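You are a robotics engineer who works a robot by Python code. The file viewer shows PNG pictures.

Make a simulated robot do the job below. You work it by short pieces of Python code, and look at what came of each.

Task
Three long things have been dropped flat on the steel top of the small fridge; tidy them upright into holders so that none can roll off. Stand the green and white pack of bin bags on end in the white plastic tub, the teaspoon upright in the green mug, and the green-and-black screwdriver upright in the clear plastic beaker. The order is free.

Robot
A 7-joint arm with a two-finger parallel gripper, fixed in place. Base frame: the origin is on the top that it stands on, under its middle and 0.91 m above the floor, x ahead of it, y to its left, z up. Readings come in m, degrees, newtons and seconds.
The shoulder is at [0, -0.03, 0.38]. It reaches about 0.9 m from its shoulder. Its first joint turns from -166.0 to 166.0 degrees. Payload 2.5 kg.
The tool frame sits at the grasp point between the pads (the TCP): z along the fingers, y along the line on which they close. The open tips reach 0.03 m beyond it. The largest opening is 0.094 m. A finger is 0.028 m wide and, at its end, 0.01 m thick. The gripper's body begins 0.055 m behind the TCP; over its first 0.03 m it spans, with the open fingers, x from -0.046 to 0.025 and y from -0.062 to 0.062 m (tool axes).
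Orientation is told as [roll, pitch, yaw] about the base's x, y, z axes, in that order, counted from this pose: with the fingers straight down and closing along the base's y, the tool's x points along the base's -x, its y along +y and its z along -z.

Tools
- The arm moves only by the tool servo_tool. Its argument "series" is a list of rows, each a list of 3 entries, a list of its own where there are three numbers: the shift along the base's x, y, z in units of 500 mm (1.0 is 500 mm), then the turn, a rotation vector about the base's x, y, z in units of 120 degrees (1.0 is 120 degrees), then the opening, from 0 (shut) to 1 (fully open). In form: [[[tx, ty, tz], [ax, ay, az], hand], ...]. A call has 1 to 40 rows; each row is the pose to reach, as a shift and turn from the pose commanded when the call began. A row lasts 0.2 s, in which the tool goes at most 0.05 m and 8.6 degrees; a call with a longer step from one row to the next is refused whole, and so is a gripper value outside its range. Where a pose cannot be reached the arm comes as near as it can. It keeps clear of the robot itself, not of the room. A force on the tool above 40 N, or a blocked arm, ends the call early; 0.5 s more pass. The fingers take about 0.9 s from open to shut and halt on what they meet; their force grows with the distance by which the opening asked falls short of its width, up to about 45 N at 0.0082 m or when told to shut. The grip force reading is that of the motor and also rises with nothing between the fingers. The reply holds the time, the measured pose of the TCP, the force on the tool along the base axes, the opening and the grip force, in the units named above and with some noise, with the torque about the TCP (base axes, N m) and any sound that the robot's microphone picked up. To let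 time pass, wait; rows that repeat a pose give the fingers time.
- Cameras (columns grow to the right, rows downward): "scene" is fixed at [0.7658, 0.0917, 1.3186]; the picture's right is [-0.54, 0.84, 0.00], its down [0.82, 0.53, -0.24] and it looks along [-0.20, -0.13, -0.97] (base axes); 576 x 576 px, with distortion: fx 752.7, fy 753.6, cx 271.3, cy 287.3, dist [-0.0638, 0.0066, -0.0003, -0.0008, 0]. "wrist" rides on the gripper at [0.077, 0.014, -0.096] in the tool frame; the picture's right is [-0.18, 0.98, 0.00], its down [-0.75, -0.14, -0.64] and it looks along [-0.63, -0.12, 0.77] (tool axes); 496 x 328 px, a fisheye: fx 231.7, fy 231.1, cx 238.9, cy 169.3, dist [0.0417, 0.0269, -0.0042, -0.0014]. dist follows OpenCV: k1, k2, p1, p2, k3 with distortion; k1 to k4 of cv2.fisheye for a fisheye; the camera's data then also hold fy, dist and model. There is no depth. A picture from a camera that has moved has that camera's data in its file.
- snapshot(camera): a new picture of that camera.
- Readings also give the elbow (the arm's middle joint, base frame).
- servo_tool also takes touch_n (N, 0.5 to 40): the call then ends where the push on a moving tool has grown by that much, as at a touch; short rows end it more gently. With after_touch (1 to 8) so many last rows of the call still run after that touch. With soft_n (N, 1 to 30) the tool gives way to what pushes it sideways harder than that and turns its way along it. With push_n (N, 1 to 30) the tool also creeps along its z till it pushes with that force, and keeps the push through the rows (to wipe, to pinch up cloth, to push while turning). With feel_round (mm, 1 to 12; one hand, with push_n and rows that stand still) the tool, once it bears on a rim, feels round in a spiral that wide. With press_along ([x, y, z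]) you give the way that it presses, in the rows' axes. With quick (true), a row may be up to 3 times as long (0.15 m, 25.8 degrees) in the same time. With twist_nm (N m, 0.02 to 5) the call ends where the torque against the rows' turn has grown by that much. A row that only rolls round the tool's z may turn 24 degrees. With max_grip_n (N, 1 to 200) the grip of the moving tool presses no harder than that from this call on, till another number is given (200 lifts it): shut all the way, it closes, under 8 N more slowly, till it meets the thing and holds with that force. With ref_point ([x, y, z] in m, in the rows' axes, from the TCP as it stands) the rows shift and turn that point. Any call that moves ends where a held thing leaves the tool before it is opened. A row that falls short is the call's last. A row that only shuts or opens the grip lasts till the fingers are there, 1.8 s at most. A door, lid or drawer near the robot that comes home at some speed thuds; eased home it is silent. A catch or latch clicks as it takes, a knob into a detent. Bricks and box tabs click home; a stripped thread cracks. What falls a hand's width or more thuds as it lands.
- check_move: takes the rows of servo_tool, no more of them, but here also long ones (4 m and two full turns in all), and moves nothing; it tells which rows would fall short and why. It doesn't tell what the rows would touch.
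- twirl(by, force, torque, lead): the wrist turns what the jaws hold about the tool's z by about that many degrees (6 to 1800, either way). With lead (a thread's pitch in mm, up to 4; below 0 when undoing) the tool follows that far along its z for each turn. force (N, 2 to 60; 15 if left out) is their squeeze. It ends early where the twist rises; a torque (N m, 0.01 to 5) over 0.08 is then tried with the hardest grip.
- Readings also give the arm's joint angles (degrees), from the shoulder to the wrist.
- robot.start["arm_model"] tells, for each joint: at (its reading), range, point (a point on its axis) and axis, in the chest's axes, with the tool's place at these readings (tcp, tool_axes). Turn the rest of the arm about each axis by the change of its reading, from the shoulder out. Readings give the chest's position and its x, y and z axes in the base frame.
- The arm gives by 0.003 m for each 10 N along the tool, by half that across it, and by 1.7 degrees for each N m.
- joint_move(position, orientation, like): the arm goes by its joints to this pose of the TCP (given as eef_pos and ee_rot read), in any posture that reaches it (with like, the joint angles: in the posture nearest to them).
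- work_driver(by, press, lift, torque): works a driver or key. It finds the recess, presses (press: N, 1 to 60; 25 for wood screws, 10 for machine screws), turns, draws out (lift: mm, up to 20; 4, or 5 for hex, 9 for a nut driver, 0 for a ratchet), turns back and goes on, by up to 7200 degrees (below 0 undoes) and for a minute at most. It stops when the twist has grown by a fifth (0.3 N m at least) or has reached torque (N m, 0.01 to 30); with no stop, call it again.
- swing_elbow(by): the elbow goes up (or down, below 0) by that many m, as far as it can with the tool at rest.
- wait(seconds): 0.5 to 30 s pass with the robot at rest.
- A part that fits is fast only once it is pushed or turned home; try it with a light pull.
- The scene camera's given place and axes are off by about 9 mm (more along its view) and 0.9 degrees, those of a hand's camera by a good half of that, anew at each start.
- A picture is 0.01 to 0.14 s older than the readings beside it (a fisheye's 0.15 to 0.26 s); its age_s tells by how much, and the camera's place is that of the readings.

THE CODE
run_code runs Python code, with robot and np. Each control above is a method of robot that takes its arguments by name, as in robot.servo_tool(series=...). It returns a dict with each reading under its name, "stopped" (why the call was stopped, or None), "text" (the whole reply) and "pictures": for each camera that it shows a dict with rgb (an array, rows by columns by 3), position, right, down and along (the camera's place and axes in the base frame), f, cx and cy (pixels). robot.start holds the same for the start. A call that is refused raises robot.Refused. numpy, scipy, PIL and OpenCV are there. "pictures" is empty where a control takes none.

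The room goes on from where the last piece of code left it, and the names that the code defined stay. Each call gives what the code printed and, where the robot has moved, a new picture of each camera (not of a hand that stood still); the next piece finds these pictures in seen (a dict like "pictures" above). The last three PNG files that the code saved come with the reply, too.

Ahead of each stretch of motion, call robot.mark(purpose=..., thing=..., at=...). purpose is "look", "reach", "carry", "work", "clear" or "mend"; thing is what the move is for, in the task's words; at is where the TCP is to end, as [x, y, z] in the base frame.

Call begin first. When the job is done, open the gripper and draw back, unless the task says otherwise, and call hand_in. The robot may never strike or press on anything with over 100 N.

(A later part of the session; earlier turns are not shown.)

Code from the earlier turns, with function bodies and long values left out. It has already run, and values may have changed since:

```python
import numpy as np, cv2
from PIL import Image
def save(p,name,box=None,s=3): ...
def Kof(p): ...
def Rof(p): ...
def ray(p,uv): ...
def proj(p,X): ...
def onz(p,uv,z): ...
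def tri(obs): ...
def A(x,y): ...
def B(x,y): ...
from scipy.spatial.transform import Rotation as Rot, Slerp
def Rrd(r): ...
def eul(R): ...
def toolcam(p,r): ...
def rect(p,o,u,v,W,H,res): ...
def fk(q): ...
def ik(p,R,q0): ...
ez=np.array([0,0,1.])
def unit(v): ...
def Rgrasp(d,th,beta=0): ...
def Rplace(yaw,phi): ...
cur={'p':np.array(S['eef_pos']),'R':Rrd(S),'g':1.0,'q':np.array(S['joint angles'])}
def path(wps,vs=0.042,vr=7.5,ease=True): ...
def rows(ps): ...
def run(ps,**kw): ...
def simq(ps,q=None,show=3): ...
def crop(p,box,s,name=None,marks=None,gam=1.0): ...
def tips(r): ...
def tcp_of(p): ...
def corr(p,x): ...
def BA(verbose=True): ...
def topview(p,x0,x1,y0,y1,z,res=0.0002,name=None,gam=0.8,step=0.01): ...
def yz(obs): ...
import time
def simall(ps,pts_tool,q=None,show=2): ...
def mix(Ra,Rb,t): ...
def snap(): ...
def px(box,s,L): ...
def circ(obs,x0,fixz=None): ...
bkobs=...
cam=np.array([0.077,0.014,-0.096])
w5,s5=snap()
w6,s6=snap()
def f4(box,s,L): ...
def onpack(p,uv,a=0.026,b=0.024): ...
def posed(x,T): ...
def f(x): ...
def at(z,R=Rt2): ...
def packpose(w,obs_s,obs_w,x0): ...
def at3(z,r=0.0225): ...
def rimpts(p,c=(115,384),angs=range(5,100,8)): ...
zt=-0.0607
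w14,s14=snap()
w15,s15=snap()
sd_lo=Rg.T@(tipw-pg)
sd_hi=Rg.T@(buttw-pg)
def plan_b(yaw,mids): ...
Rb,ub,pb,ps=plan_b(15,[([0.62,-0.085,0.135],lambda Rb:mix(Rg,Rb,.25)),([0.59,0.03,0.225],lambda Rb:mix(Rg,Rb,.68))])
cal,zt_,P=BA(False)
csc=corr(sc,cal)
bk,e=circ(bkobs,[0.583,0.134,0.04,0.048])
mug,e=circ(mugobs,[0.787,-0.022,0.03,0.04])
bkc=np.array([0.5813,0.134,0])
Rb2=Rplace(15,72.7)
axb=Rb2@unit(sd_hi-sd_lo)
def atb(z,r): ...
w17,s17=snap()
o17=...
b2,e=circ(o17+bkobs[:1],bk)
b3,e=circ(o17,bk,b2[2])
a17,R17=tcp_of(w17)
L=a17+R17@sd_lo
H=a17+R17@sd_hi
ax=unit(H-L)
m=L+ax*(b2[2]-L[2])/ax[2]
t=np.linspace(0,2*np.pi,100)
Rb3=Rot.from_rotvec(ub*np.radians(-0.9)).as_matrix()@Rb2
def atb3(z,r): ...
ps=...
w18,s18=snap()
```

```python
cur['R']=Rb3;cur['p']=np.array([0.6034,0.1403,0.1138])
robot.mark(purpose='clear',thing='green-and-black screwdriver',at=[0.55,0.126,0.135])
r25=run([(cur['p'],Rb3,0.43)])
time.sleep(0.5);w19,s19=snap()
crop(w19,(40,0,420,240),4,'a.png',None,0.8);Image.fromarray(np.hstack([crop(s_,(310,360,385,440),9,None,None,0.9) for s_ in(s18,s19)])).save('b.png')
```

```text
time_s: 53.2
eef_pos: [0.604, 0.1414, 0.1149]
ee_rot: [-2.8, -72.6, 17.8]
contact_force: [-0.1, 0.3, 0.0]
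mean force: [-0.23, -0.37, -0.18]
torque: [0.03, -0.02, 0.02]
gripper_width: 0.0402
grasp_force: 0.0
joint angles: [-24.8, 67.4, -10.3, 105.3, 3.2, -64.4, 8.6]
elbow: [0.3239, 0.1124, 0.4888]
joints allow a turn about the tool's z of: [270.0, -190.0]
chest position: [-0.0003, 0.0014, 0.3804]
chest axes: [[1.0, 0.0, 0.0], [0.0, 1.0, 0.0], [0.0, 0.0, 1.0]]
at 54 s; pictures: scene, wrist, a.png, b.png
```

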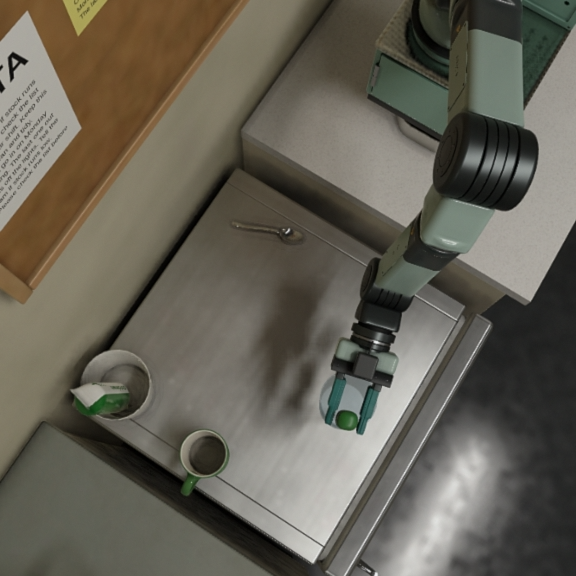

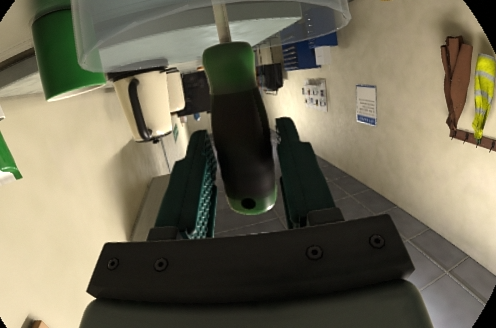

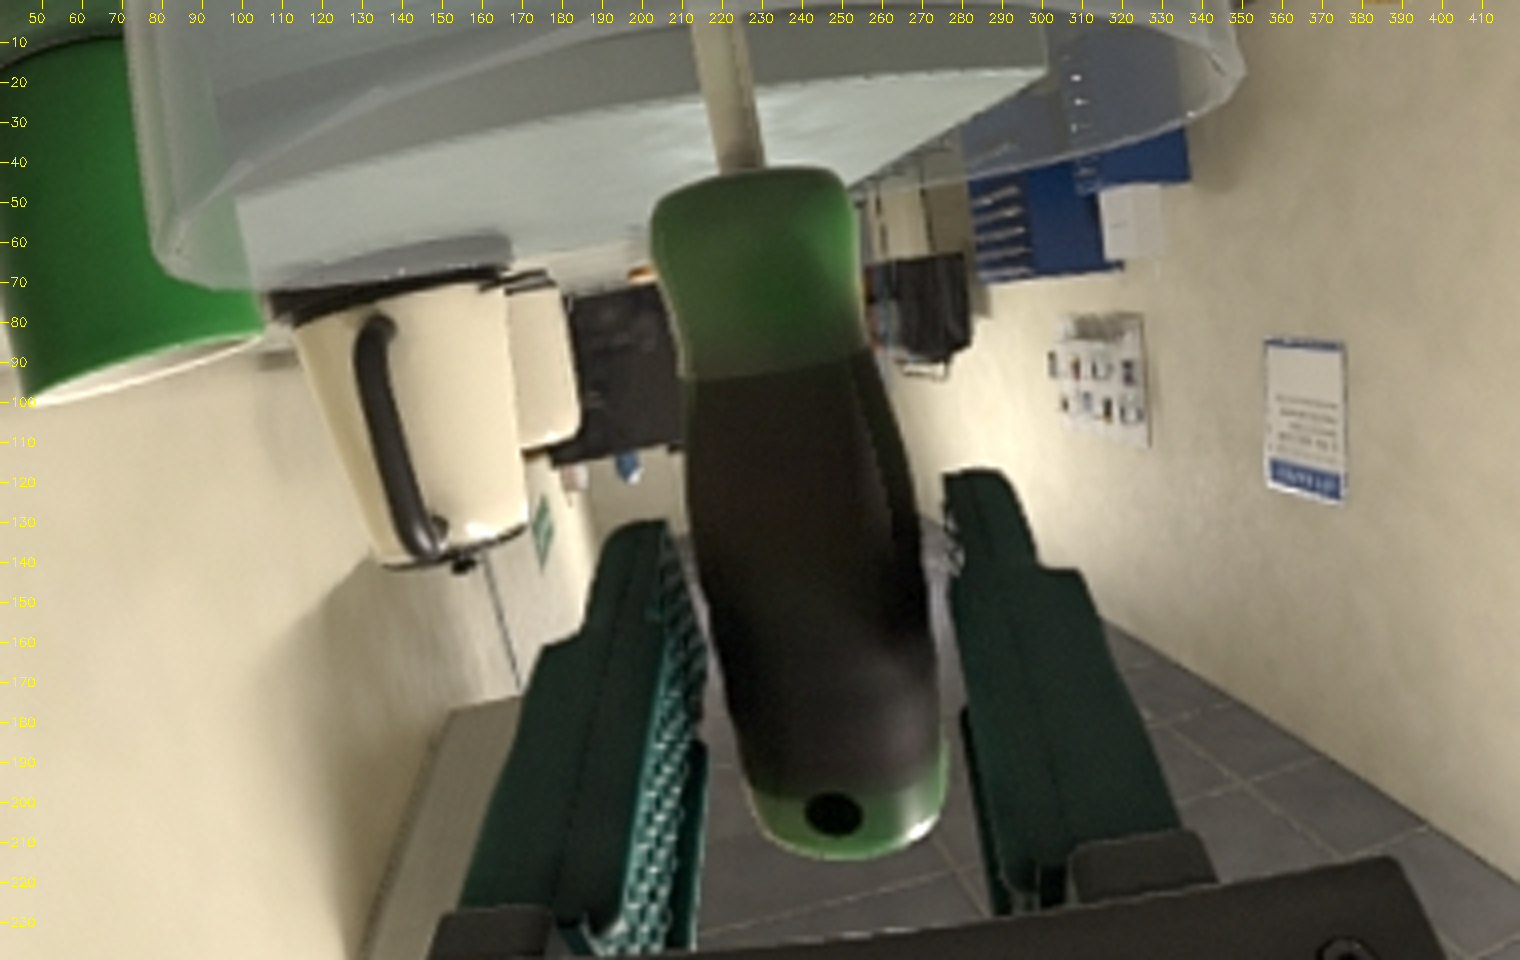

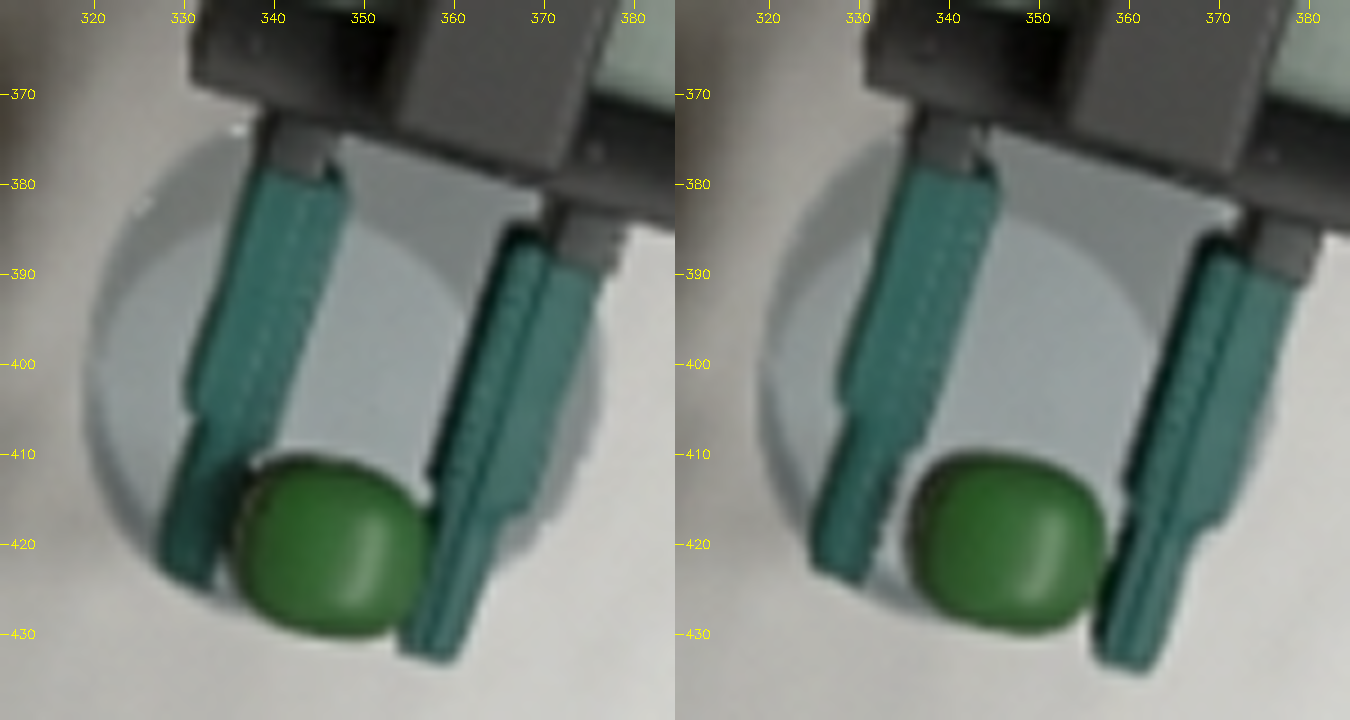

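```python
time.sleep(1.5);w20,s20=snap()
print(np.abs(w20['rgb'][40:215,200:280].astype(int)-w19['rgb'][40:215,200:280]).mean(),np.abs(w18['rgb'][40:215,215:265].astype(int)-w19['rgb'][40:215,215:265]).mean())
crop(s20,(220,205,315,255),15,'a.png',None,0.7)
Image.fromarray(np.vstack([crop(w14,(0,140,110,235),8,None,None,0.8),crop(w15,(0,195,110,270),8,None,None,0.8)])).save('b.png')
crop(w6,(255,5,445,125),8,'c.png',None,0.9);
```

```text
2.5819047619047617 6.677066666666667
at 54 s; pictures: a.png, b.png, c.png
```

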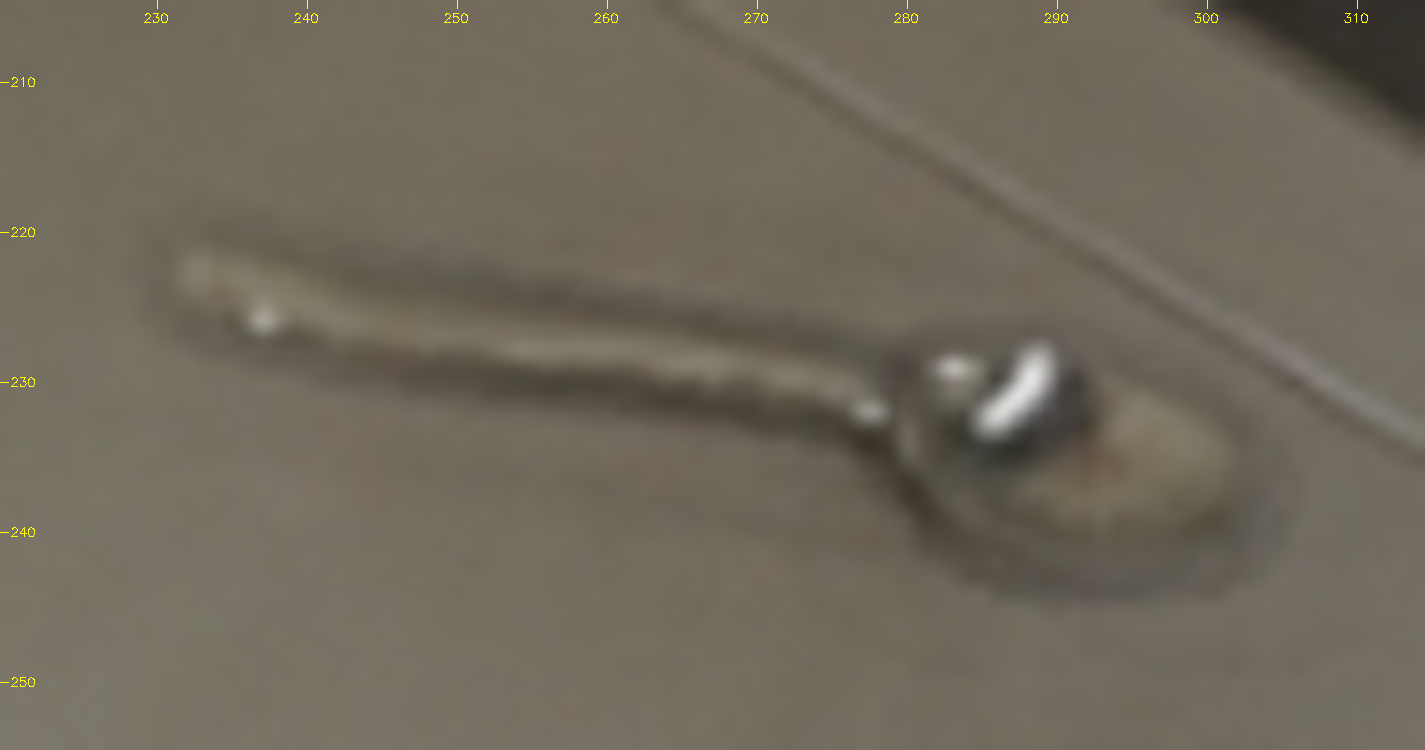

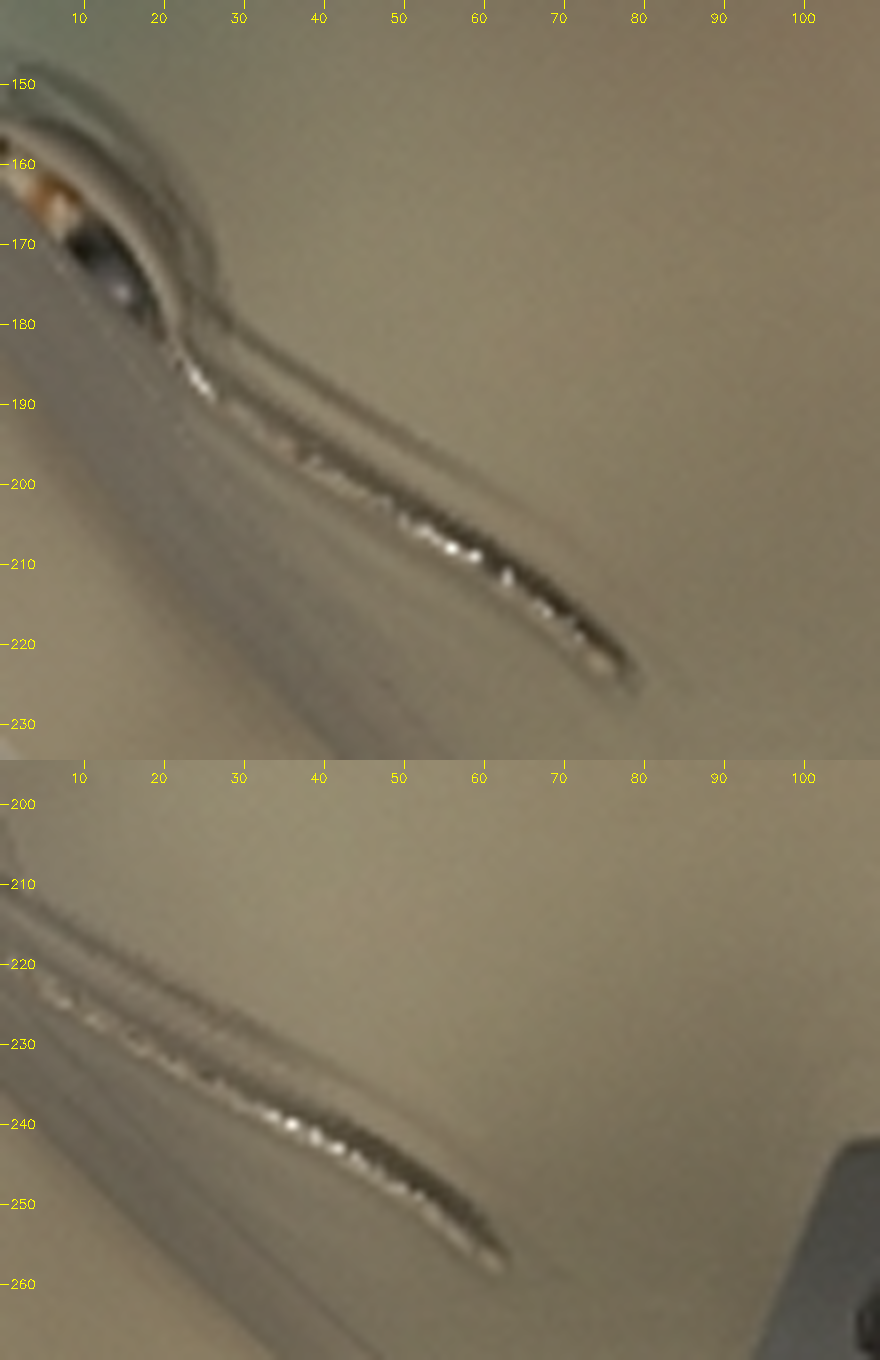

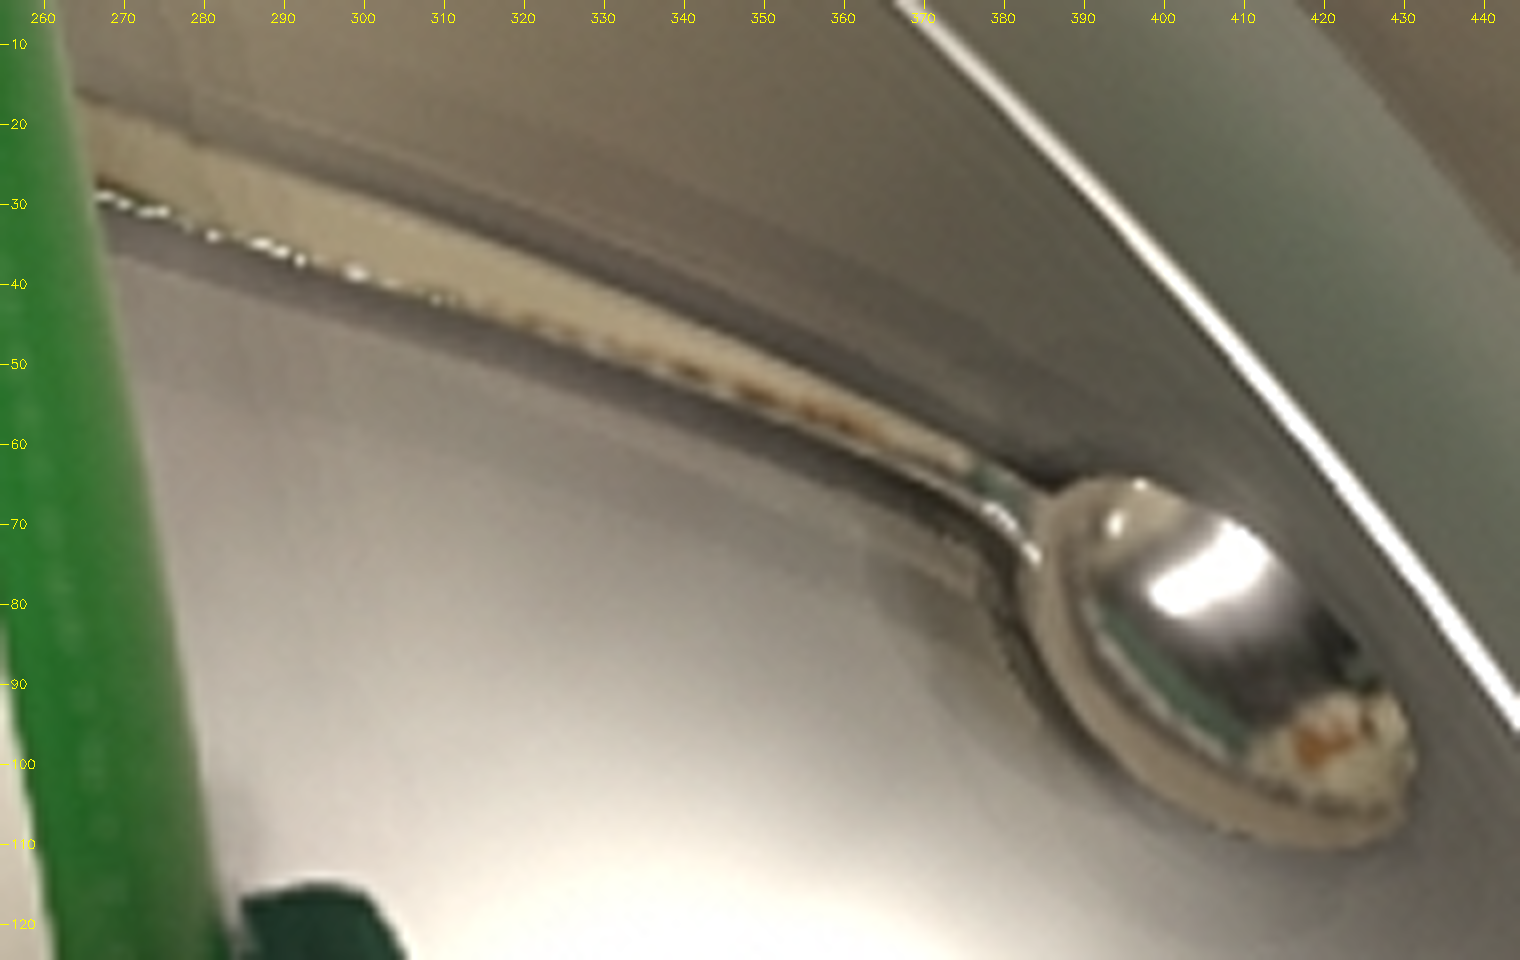

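```python
c14,c15,c6,c5=[corr(w,cal) for w in(w14,w15,w6,w5)]
e_,r_=tri([(csc,(231.3,222.5)),(c14,(77.5,225)),(c15,(62.5,259.5))]);print('end',e_,r_)
n_,r_=tri([(csc,(279,231)),(c14,(22.5,185)),(c6,(383,69)),(c5,(353.5,78))]);print('neck',n_,r_)
t_,r_=tri([(csc,(303,236.5)),(c6,(430.5,106.5)),(c5,(392,103.5))]);print('tip',t_,r_)
ds=unit((t_-e_)*[1,1,0]);side=np.cross(ds,ez);print(ds,side,np.linalg.norm(t_-e_))
ims=[]
for c in(c14,c15,c6,csc):
    res=0.000125;o=e_*[1,1,0]-0.01*ds+[0,0,zt+0.025]
    im=rect(c,o,ds,-ez,1280,280,res);im=np.clip(255*(im/255.)**0.7,0,255).astype(np.uint8).copy();ov=im.copy()
    for i in range(0,1280,80): cv2.line(ov,(i,0),(i,279),(0,160,255),1);cv2.putText(ov,str(i//8-10),(i+2,12),0,.45,(255,0,0),1)
    for i in range(0,280,40): cv2.line(ov,(0,i),(1279,i),(255,0,0) if i==200 else (0,160,255),1)
    ims.append(cv2.addWeighted(im,.7,ov,.3,0))
Image.fromarray(np.vstack(ims)).save('a.png')
```

```text
end [ 0.401  -0.2231 -0.0542] [0.0003, 0.001, 0.0013]
neck [ 0.3677 -0.1367 -0.0455] [0.0013, 0.0018, 0.0013, 0.0016]
tip [ 0.3546 -0.0917 -0.0466] [0.0013, 0.0022, 0.0014]
[-0.333   0.9429  0.    ] [ 0.9429  0.333  -0.    ] 0.1395495440688194
at 54 s; pictures: a.png
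```

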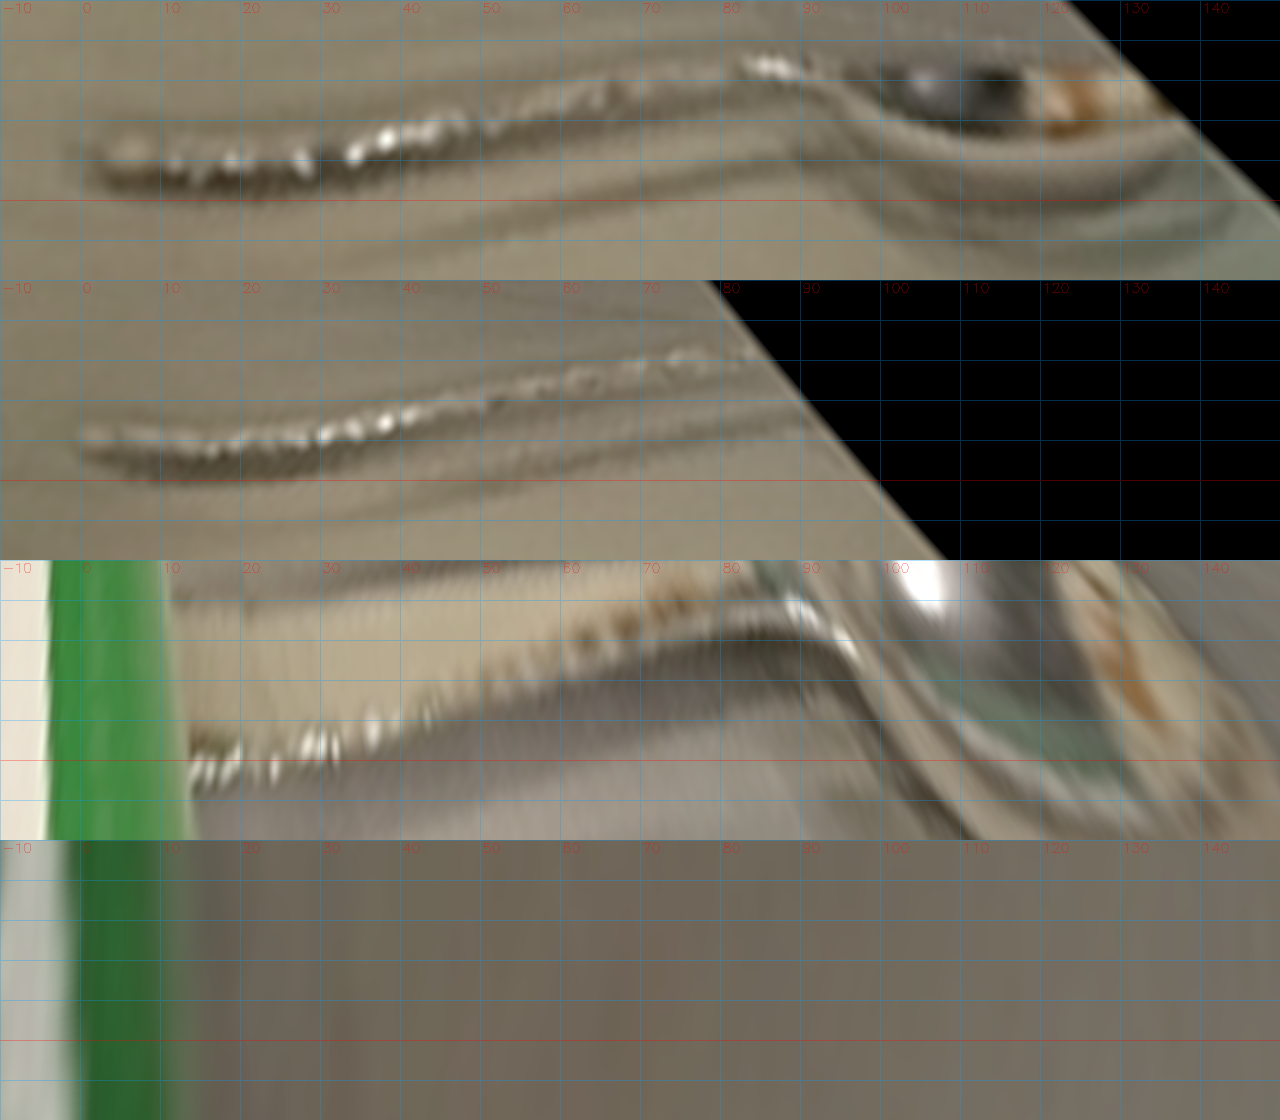

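```python
dsp=-ds;Rsp=Rgrasp(dsp,15)
cornr=np.array([-0.014,0,0.03])
cw=e_*[1,1,0]+0.124*ds+[0,0,zt+0.0008]
psp=cw-Rsp@cornr;print(psp,eul(Rsp))
pre=psp+[0,0,0.055]
p0=cur['p'];zz=Rb3[:,2]
ps=path([(p0-0.05*zz,Rb3,0.58),([0.475,0.06,0.115],Rplace(13,12),0.52),(pre,Rsp,0.48)],vs=0.035,vr=7.4)
q=simall(ps+[(psp,Rsp,.5)],[cam,np.array([0,0,.03])],show=1)
print(robot.check_move(series=rows(ps+[(psp+[0,0,0.03],Rsp,.5),(psp,Rsp,.5)]))['text'])
```

```text
[ 0.3616 -0.1116 -0.0273] [  0.      15.     109.4499]
0 [0.584 0.136 0.121] [-25.  66. -10. 110.   3. -67.   9.] e 0.0 elb [0.32 0.11 0.5 ] wr [0.4  0.09 0.18] pts [[0.47, 0.119, 0.076], [0.612, 0.143, 0.112]]
1 [0.555 0.127 0.129] [-26.  63. -10. 117.   3. -71.   9.] e 0.0 elb [0.31 0.11 0.51] wr [0.37 0.08 0.19] pts [[0.441, 0.11, 0.085], [0.583, 0.135, 0.119]]
2 [0.54  0.119 0.128] [-25.  59. -11. 120.   1. -63.   9.] e 0.0 elb [0.3  0.11 0.54] wr [0.36 0.07 0.22] pts [[0.42, 0.102, 0.1], [0.566, 0.126, 0.115]]
3 [0.527 0.111 0.127] [-25.  55. -11. 122.  -1. -54.  10.] e 0.0 elb [0.3  0.1  0.56] wr [0.36 0.07 0.24] pts [[0.405, 0.093, 0.115], [0.551, 0.117, 0.111]]
4 [0.516 0.103 0.126] [-24.  52. -10. 123.  -4. -44.  11.] e 0.0 elb [0.29 0.09 0.58] wr [0.37 0.07 0.26] pts [[0.393, 0.086, 0.13], [0.538, 0.108, 0.106]]
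5 [0.507 0.095 0.124] [-22.  49.  -9. 122.  -7. -33.  12.] e 0.0 elb [0.28 0.08 0.59] wr [0.37 0.06 0.28] pts [[0.386, 0.079, 0.145], [0.526, 0.1, 0.102]]
6 [0.499 0.087 0.122] [-19.  47.  -7. 121. -11. -23.  13.] e 0.0 elb [0.28 0.06 0.6 ] wr [0.39 0.06 0.29] pts [[0.381, 0.072, 0.158], [0.515, 0.091, 0.097]]
7 [0.491 0.078 0.12 ] [-15.  46.  -3. 119. -13. -12.  13.] e 0.0 elb [0.28 0.04 0.61] wr [0.4  0.06 0.3 ] pts [[0.379, 0.066, 0.171], [0.504, 0.081, 0.093]]
8 [0.483 0.069 0.117] [-11.  46.   1. 116. -14.  -1.  12.] e 0.0 elb [0.28 0.02 0.61] wr [0.42 0.05 0.31] pts [[0.379, 0.059, 0.183], [0.493, 0.071, 0.089]]
9 [0.474 0.059 0.115] [ -7.  46.   4. 113. -14.   9.  10.] e 0.0 elb [0.29 0.01 0.6 ] wr [0.43 0.05 0.32] pts [[0.379, 0.051, 0.193], [0.48, 0.061, 0.085]]
10 [0.465 0.049 0.112] [ -6.  46.   5. 114. -18.  10.   5.] e 0.0 elb [0.29 0.   0.61] wr [0.43 0.04 0.31] pts [[0.372, 0.031, 0.192], [0.47, 0.05, 0.082]]
11 [0.456 0.038 0.108] [ -4.  46.   5. 115. -22.  10.   1.] e 0.0 elb [ 0.29 -0.01  0.61] wr [0.42 0.03 0.31] pts [[0.367, 0.012, 0.191], [0.46, 0.039, 0.078]]
12 [0.446 0.027 0.104] [ -3.  47.   6. 116. -26.  11.  -4.] e 0.0 elb [ 0.29 -0.01  0.6 ] wr [0.42 0.03 0.31] pts [[0.364, -0.007, 0.189], [0.45, 0.027, 0.074]]
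13 [0.437 0.015 0.098] [ -2.  47.   5. 117. -30.  11.  -8.] e 0.0 elb [ 0.29 -0.01  0.6 ] wr [0.41 0.02 0.3 ] pts [[0.361, -0.026, 0.187], [0.441, 0.014, 0.069]]
14 [0.428 0.003 0.093] [ -2.  47.   4. 118. -34.  11. -12.] e 0.0 elb [ 0.29 -0.02  0.6 ] wr [0.41 0.01 0.3 ] pts [[0.359, -0.044, 0.184], [0.431, 0.002, 0.063]]
15 [ 0.42  -0.01   0.086] [ -2.  48.   3. 120. -38.  10. -16.] e 0.0 elb [ 0.3  -0.02  0.6 ] wr [0.4  0.   0.29] pts [[0.358, -0.062, 0.181], [0.422, -0.012, 0.057]]
16 [ 0.411 -0.023  0.079] [ -3.  48.   1. 121. -42.   9. -20.] e 0.0 elb [ 0.3  -0.02  0.59] wr [ 0.4  -0.01  0.28] pts [[0.358, -0.078, 0.177], [0.413, -0.026, 0.05]]
17 [ 0.402 -0.037  0.072] [ -4.  49.  -2. 122. -46.   8. -23.] e 0.0 elb [ 0.3  -0.01  0.59] wr [ 0.39 -0.01  0.28] pts [[0.359, -0.094, 0.172], [0.404, -0.04, 0.042]]
18 [ 0.394 -0.051  0.064] [ -6.  51.  -5. 123. -51.   5. -27.] e 0.0 elb [ 0.3  -0.    0.58] wr [ 0.38 -0.02  0.27] pts [[0.36, -0.11, 0.167], [0.396, -0.055, 0.034]]
19 [ 0.386 -0.065  0.056] [ -9.  52. -11. 124. -54.   2. -30.] e 0.0 elb [0.31 0.01 0.57] wr [ 0.37 -0.03  0.26] pts [[0.361, -0.124, 0.162], [0.388, -0.07, 0.026]]
20 [ 0.378 -0.08   0.047] [-14.  55. -17. 125. -57.  -3. -34.] e 0.0 elb [0.31 0.04 0.56] wr [ 0.36 -0.04  0.25] pts [[0.362, -0.138, 0.155], [0.38, -0.086, 0.018]]
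21 [ 0.37  -0.095  0.038] [-19.  59. -24. 126. -57.  -9. -39.] e 0.0 elb [0.32 0.06 0.54] wr [ 0.35 -0.05  0.24] pts [[0.364, -0.15, 0.148], [0.372, -0.102, 0.009]]
22 [ 0.364 -0.106  0.031] [-22.  62. -29. 126. -56. -14. -44.] e 0.0 elb [0.32 0.08 0.52] wr [ 0.35 -0.06  0.23] pts [[0.365, -0.159, 0.143], [0.367, -0.113, 0.002]]
23 [ 0.362 -0.112  0.028] [-24.  64. -31. 127. -55. -16. -46.] e 0.0 elb [0.32 0.09 0.51] wr [ 0.34 -0.06  0.23] pts [[0.365, -0.163, 0.14], [0.364, -0.119, -0.001]]
24 [ 0.362 -0.112 -0.027] [-25.  74. -32. 121. -49. -20. -47.] e 0.0 elb [0.33 0.1  0.45] wr [ 0.34 -0.06  0.17] pts [[0.365, -0.163, 0.085], [0.364, -0.119, -0.056]]
every row is in reach
at 54 s; pictures: scene, wrist
```

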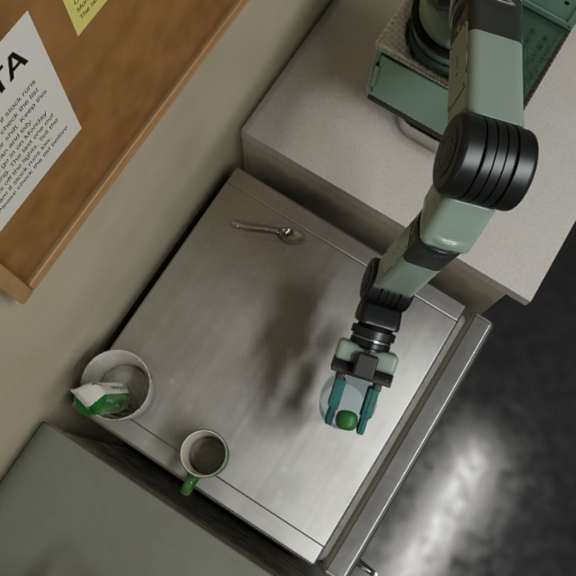

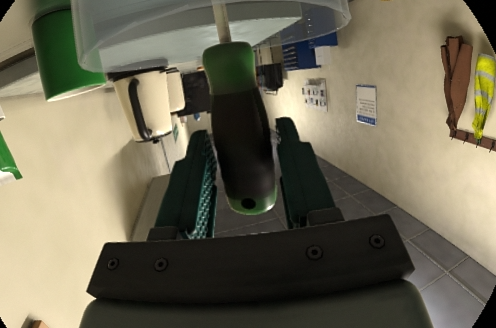

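```python
q_sp=q.copy()
sp_lo=Rsp.T@(e_*[1,1,0]+[0,0,zt+0.003]-psp);sp_neck=Rsp.T@(e_*[1,1,0]+0.088*ds+[0,0,zt+0.013]-psp);sp_hi=Rsp.T@(e_*[1,1,0]+0.1395*ds+[0,0,zt+0.011]-psp)
Rm=Rplace(0,62.5);print(Rm@unit(sp_neck-sp_lo),sp_lo,sp_neck)
pm=np.array([mug[0]+0.008,mug[1],mug[2]+0.025])-Rm@sp_lo
sv=dict(cur);cur.update(p=psp,R=Rsp,g=0)
ps2=path([(psp+[0.002,0,0.04],Rsp,0),([0.45,-0.10,0.125],mix(Rsp,Rm,.3),0),([0.66,-0.05,0.19],mix(Rsp,Rm,.78),0),(pm,Rm,0)],vs=0.033,vr=6.5)
cur.update(sv)
simall(ps2+[(pm-[0,0,d],Rm,0) for d in(.04,.08,.113)],[sp_lo],q_sp,2);
```

```text
[ 0.1048 -0.      0.9945] [ 0.1063 -0.      0.06  ] [ 0.0239 -0.      0.0275]
0 [ 0.362 -0.112 -0.009] [-25.  70. -32. 123. -51. -19. -47.] e 0.0 elb [0.33 0.1  0.47] wr [ 0.34 -0.06  0.19] pts [[0.401, -0.223, -0.039]]
2 [ 0.374 -0.111  0.048] [-18.  58. -28. 127. -57. -16. -42.] e 0.0 elb [0.32 0.05 0.55] wr [ 0.35 -0.08  0.25] pts [[0.403, -0.223, 0.009]]
4 [ 0.407 -0.106  0.092] [ -4.  47. -16. 126. -66. -11. -31.] e 0.0 elb [ 0.29 -0.02  0.6 ] wr [ 0.37 -0.09  0.29] pts [[0.421, -0.216, 0.04]]
6 [ 0.447 -0.101  0.123] [ 11.  43.  -1. 123. -72.  -6. -19.] e 0.0 elb [ 0.27 -0.08  0.62] wr [ 0.39 -0.11  0.32] pts [[0.448, -0.203, 0.057]]
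8 [ 0.486 -0.093  0.145] [ 16.  42.   6. 119. -69.  -8. -12.] e 0.0 elb [ 0.26 -0.1   0.63] wr [ 0.41 -0.11  0.33] pts [[0.478, -0.185, 0.066]]
10 [ 0.531 -0.082  0.165] [ 16.  43.   7. 114. -62. -11.  -7.] e 0.0 elb [ 0.27 -0.1   0.62] wr [ 0.43 -0.11  0.34] pts [[0.517, -0.161, 0.072]]
12 [ 0.58 -0.07  0.18] [ 13.  45.   5. 109. -51. -15.  -3.] e 0.0 elb [ 0.28 -0.09  0.61] wr [ 0.46 -0.1   0.34] pts [[0.563, -0.132, 0.077]]
14 [ 0.633 -0.056  0.189] [  9.  49.   3. 102. -39. -19.   0.] e 0.0 elb [ 0.3  -0.07  0.59] wr [ 0.49 -0.09  0.33] pts [[0.617, -0.101, 0.076]]
16 [ 0.689 -0.043  0.19 ] [  4.  54.   0.  93. -26. -21.   4.] e 0.0 elb [ 0.32 -0.05  0.56] wr [ 0.53 -0.07  0.31] pts [[0.678, -0.07, 0.071]]
18 [ 0.753 -0.029  0.185] [ -1.  63.  -3.  78. -12. -21.   7.] e 0.0 elb [ 0.34 -0.03  0.52] wr [ 0.58 -0.04  0.29] pts [[0.751, -0.038, 0.063]]
20 [ 0.788 -0.021  0.181] [ -4.  68.  -6.  67.  -3. -18.   9.] e 0.0 elb [ 0.35 -0.01  0.48] wr [ 0.61 -0.02  0.28] pts [[0.793, -0.021, 0.059]]
22 [ 0.788 -0.021  0.101] [ -4.  79.  -7.  60.  -2. -22.   9.] e 0.0 elb [ 0.37 -0.01  0.41] wr [ 0.61 -0.02  0.2 ] pts [[0.793, -0.021, -0.021]]
23 [ 0.788 -0.021  0.068] [ -4.  84.  -7.  56.  -1. -22.   8.] e 0.0 elb [ 0.37 -0.01  0.38] wr [ 0.61 -0.02  0.16] pts [[0.793, -0.021, -0.054]]
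at 54 s; pictures: none, as the robot has not moved
```

```python
ps=[(p0-0.004*zz,Rb3,0.56)]+path([(p0-0.05*zz,Rb3,0.58),([0.475,0.06,0.115],Rplace(13,12),0.52),(pre,Rsp,0.48)],vs=0.035,vr=7.4)
ps[1]=(ps[1][0],ps[1][1],0.58)
robot.mark(purpose='mend',thing='teaspoon',at=psp.round(3).tolist())
r26=run(ps)
w21,s21=snap();print(tcp_of(w21)[0],eul(tcp_of(w21)[1]))
c21=corr(w21,cal)
crop(w21,(150,0,350,240),5,'a.png',proj(c21,[psp+Rsp@t for t in(sp_lo,sp_neck,sp_hi)]+[psp+Rsp@[sx*.014,sy*.0225,.03] for sx in(1,-1) for sy in(1,-1)]),0.8);crop(s21,(310,360,385,440),9,'b.png',None,0.8);
```

```text
time_s: 58.9
eef_pos: [0.3633, -0.1119, 0.0285]
ee_rot: [0.0, 14.8, 109.6]
contact_force: [-0.6, -0.2, -0.7]
torque: [0.01, 0.02, 0.0]
gripper_width: 0.0454
grasp_force: 0.1
joint angles: [-25.1, 64.4, -33.2, 126.5, -58.9, -17.6, -41.6]
elbow: [0.3194, 0.0995, 0.5118]
joints allow a turn about the tool's z of: [360.0, -170.0]
chest position: [-0.0003, 0.0014, 0.3804]
chest axes: [[1.0, 0.0, 0.0], [0.0, 1.0, 0.0], [0.0, 0.0, 1.0]]
[ 0.3611 -0.1115  0.0281] [  0.0319  14.795  109.518 ]
at 59 s; pictures: scene, wrist, a.png, b.png
```

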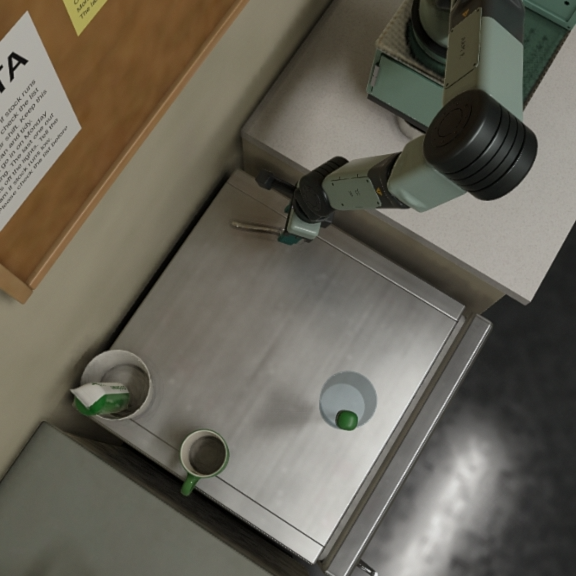

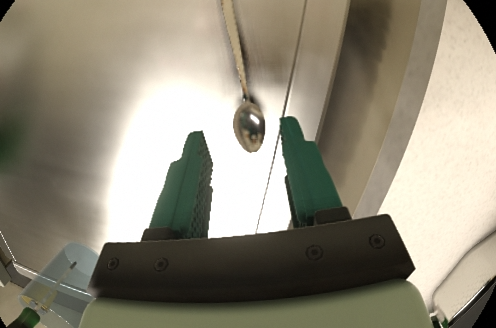

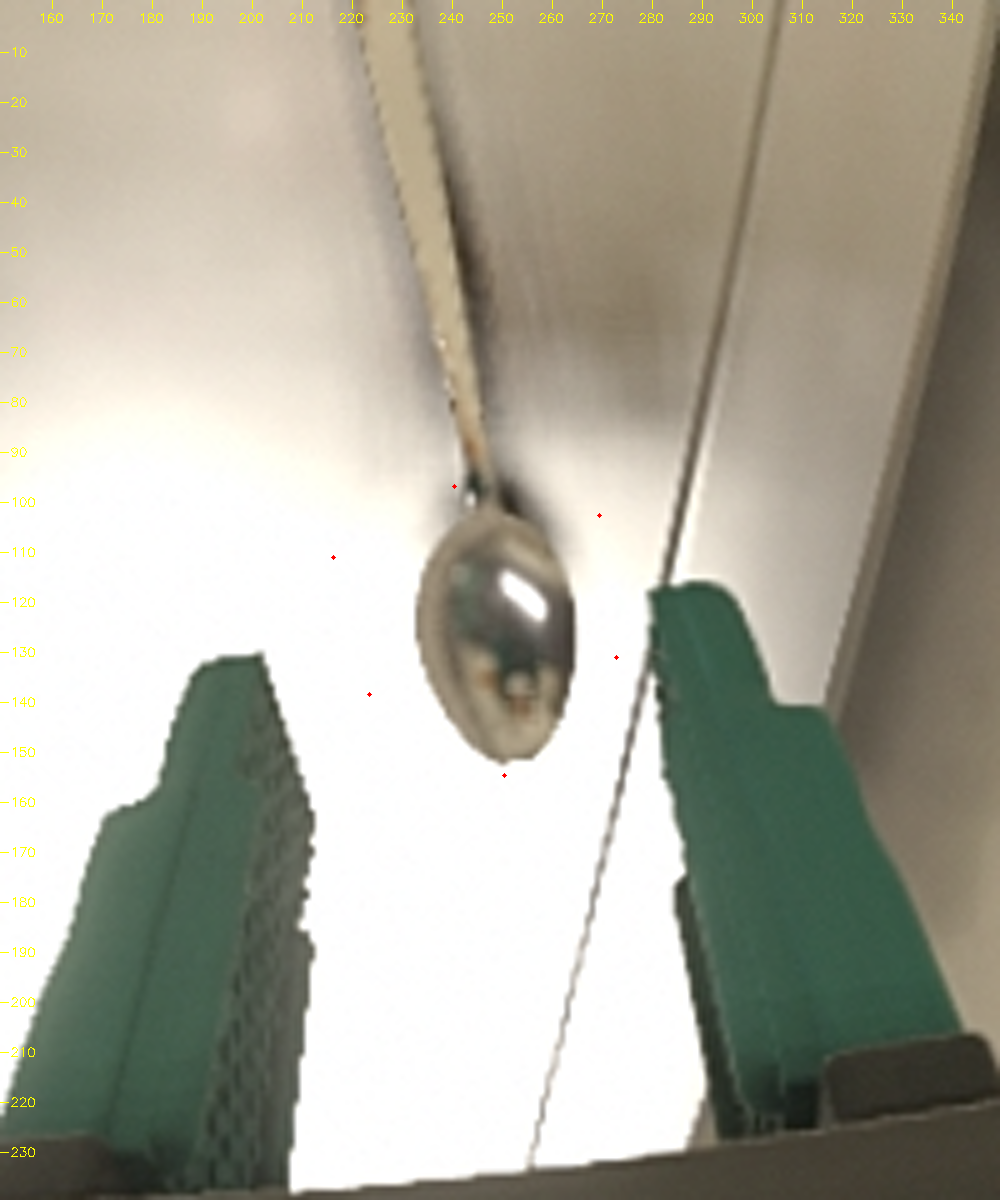

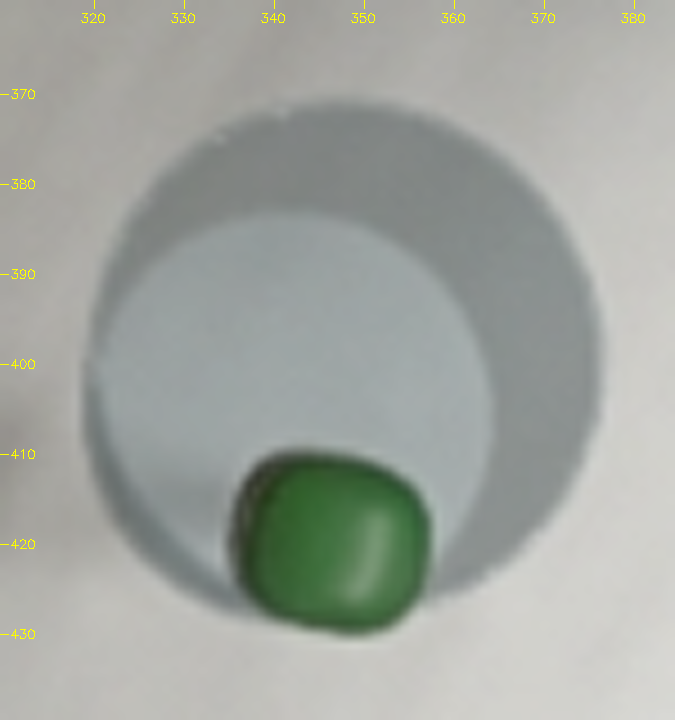

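```python
a21,R21=tcp_of(w21)
g=w21['rgb'].astype(float).min(2)
up=cv2.resize(g[100:158,225:268],None,fx=8,fy=8,interpolation=cv2.INTER_CUBIC)
E=px((150,0),5,[(416,610),(422,570),(445,535),(470,512),(515,517),(550,550),(570,595),(576,640),(568,700),(548,742),(510,762),(475,745),(443,705),(422,655)])
X=onz(c21,np.array(E),zt+0.0105);el=cv2.fitEllipse((X[:,:2]*1000).astype(np.float32));print(el)
Hh=px((150,0),5,[(360,5),(411,3),(403,200),(443,195),(452,400),(479,395),(465,470),(490,468)])
Y=np.array([onz(c21,h,zt+z) for h,z in zip(Hh,[.002,.002,.005,.005,.011,.011,.013,.013])]);M=(Y[::2]+Y[1::2])/2;print(M,np.linalg.norm(Y[::2]-Y[1::2],axis=1))
bc=np.array([el[0][0],el[0][1],0])/1000
print('dir',unit((M[0]-bc)*[1,1,0]),unit((M[1]-bc)*[1,1,0]),dsp,'bowl centre',bc,'planned',e_+0.1155*ds,a21,cur['p'])
```

```text
((360.27728271484375, -115.97203826904297), (26.37176513671875, 44.05632781982422), 18.324905395507812)
[[ 0.3964 -0.2167 -0.0587]
 [ 0.3849 -0.1854 -0.0557]
 [ 0.3725 -0.1545 -0.0497]
 [ 0.3686 -0.1437 -0.0477]] [0.0082 0.0064 0.0044 0.004 ]
dir [ 0.3374 -0.9414 -0.    ] [ 0.3339 -0.9426 -0.    ] [ 0.333  -0.9429 -0.    ] bowl centre [ 0.3603 -0.116   0.    ] planned [ 0.3625 -0.1142 -0.0542] [ 0.3611 -0.1115  0.0281] [ 0.3616 -0.1116  0.0277]
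at 59 s; pictures: none, as the robot has not moved
```

```python
psp=psp+[-0.0023,-0.001,0]
r27=run(path([(psp,Rsp,0.48)],vs=0.015))
r28=run([(psp,Rsp,0.0)],max_grip_n=18)
w22,s22=snap();print(tcp_of(w22)[0],eul(tcp_of(w22)[1]))
crop(w22,(150,0,350,240),5,'a.png',None,0.8);
```

```text
time_s: 60.2
eef_pos: [0.3611, -0.1129, -0.0261]
ee_rot: [0.0, 14.8, 109.5]
contact_force: [0.2, 0.5, -0.2]
torque: [0.0, -0.01, -0.02]
gripper_width: 0.0454
grasp_force: 0.1
joint angles: [-26.9, 75.1, -33.8, 121.6, -52.2, -22.6, -42.1]
elbow: [0.3304, 0.113, 0.4424]
joints allow a turn about the tool's z of: [360.0, -170.0]
chest position: [-0.0003, 0.0014, 0.3804]
chest axes: [[1.0, 0.0, 0.0], [0.0, 1.0, 0.0], [0.0, 0.0, 1.0]]
time_s: 61.8
eef_pos: [0.361, -0.113, -0.0261]
ee_rot: [0.0, 14.8, 109.5]
contact_force: [0.4, -0.1, 0.3]
mean force: [0.0, 0.24, 0.14]
torque: [0.01, 0.01, 0.02]
gripper_width: 0.0268
grasp_force: 15.6
joint angles: [-26.9, 75.1, -33.8, 121.6, -52.2, -22.6, -42.1]
elbow: [0.3317, 0.1126, 0.4421]
joints allow a turn about the tool's z of: [360.0, -170.0]
chest position: [-0.0003, 0.0014, 0.3804]
chest axes: [[1.0, 0.0, 0.0], [0.0, 1.0, 0.0], [0.0, 0.0, 1.0]]
[ 0.3585 -0.1122 -0.0265] [  0.1512  14.7695 109.5605]
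at 62 s; pictures: scene, wrist, a.png
```

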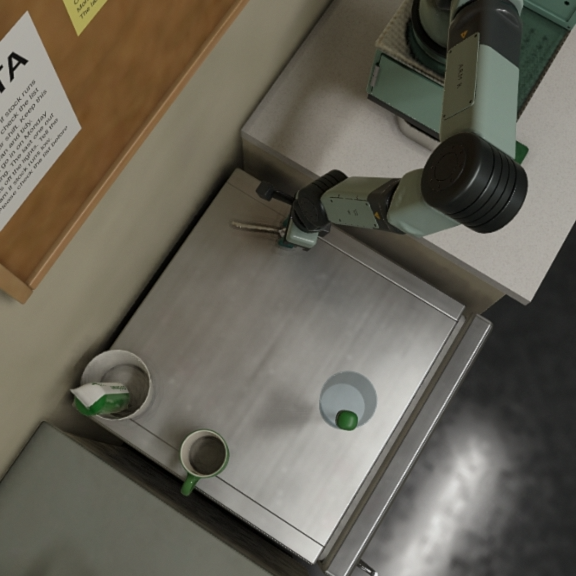

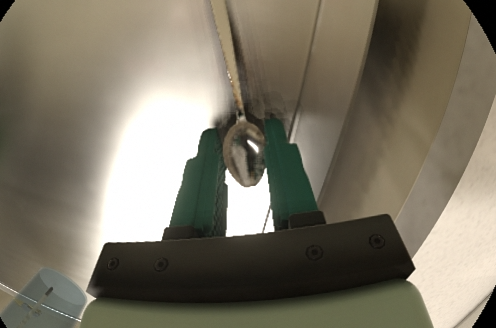

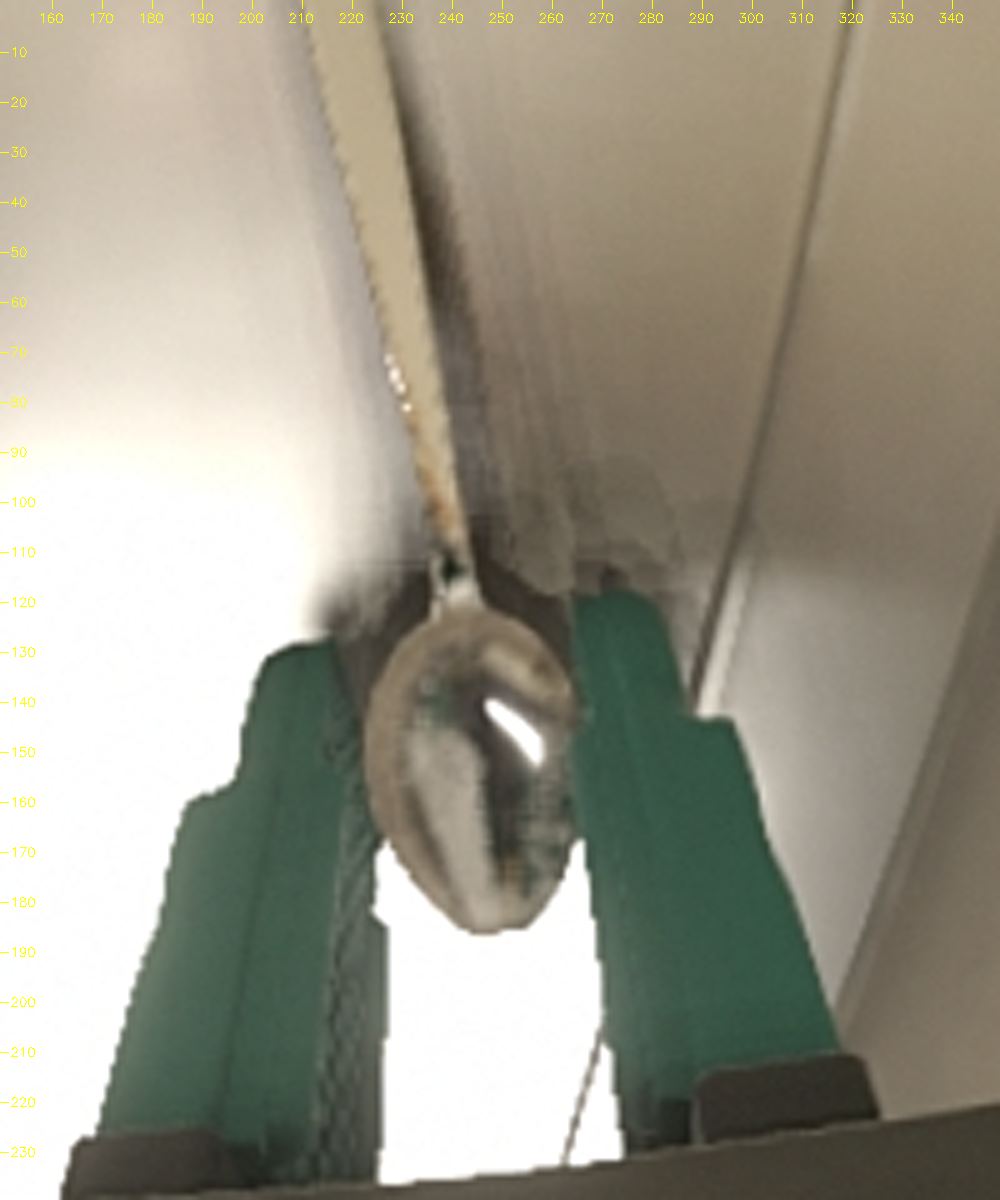

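```python
pg=np.array([0.3598,-0.1127,-0.0265]);Rg=Rsp;cur['p']=pg.copy()
sp_lo=Rg.T@(bc+0.1155*dsp+[0,0,zt+0.003]-pg);sp_neck=Rg.T@(bc+0.0275*dsp+[0,0,zt+0.013]-pg);sp_hi=Rg.T@(bc-0.024*dsp+[0,0,zt+0.011]-pg)
for t in(sp_lo,sp_neck,sp_hi): t[1]=0
robot.mark(purpose='carry',thing='teaspoon',at=[0.803,-0.021,0.068])
r29=run([(pg+[0,0,d],Rg,0) for d in(0.003,0.009,0.018,0.025)])
w23,s23=snap()
Image.fromarray(np.hstack([crop(w,(180,0,300,200),6,None,None,0.8) for w in(w22,w23)])).save('a.png')
```

```text
time_s: 63.1
eef_pos: [0.362, -0.1133, -0.0024]
ee_rot: [0.0, 14.8, 109.5]
contact_force: [-0.2, 0.2, 0.3]
torque: [0.02, 0.01, 0.01]
gripper_width: 0.0268
grasp_force: 16.2
joint angles: [-26.3, 70.5, -34.0, 124.0, -55.1, -20.9, -42.0]
elbow: [0.3262, 0.1077, 0.4728]
joints allow a turn about the tool's z of: [360.0, -170.0]
chest position: [-0.0003, 0.0014, 0.3804]
chest axes: [[1.0, 0.0, 0.0], [0.0, 1.0, 0.0], [0.0, 0.0, 1.0]]
at 63 s; pictures: scene, wrist, a.png
```

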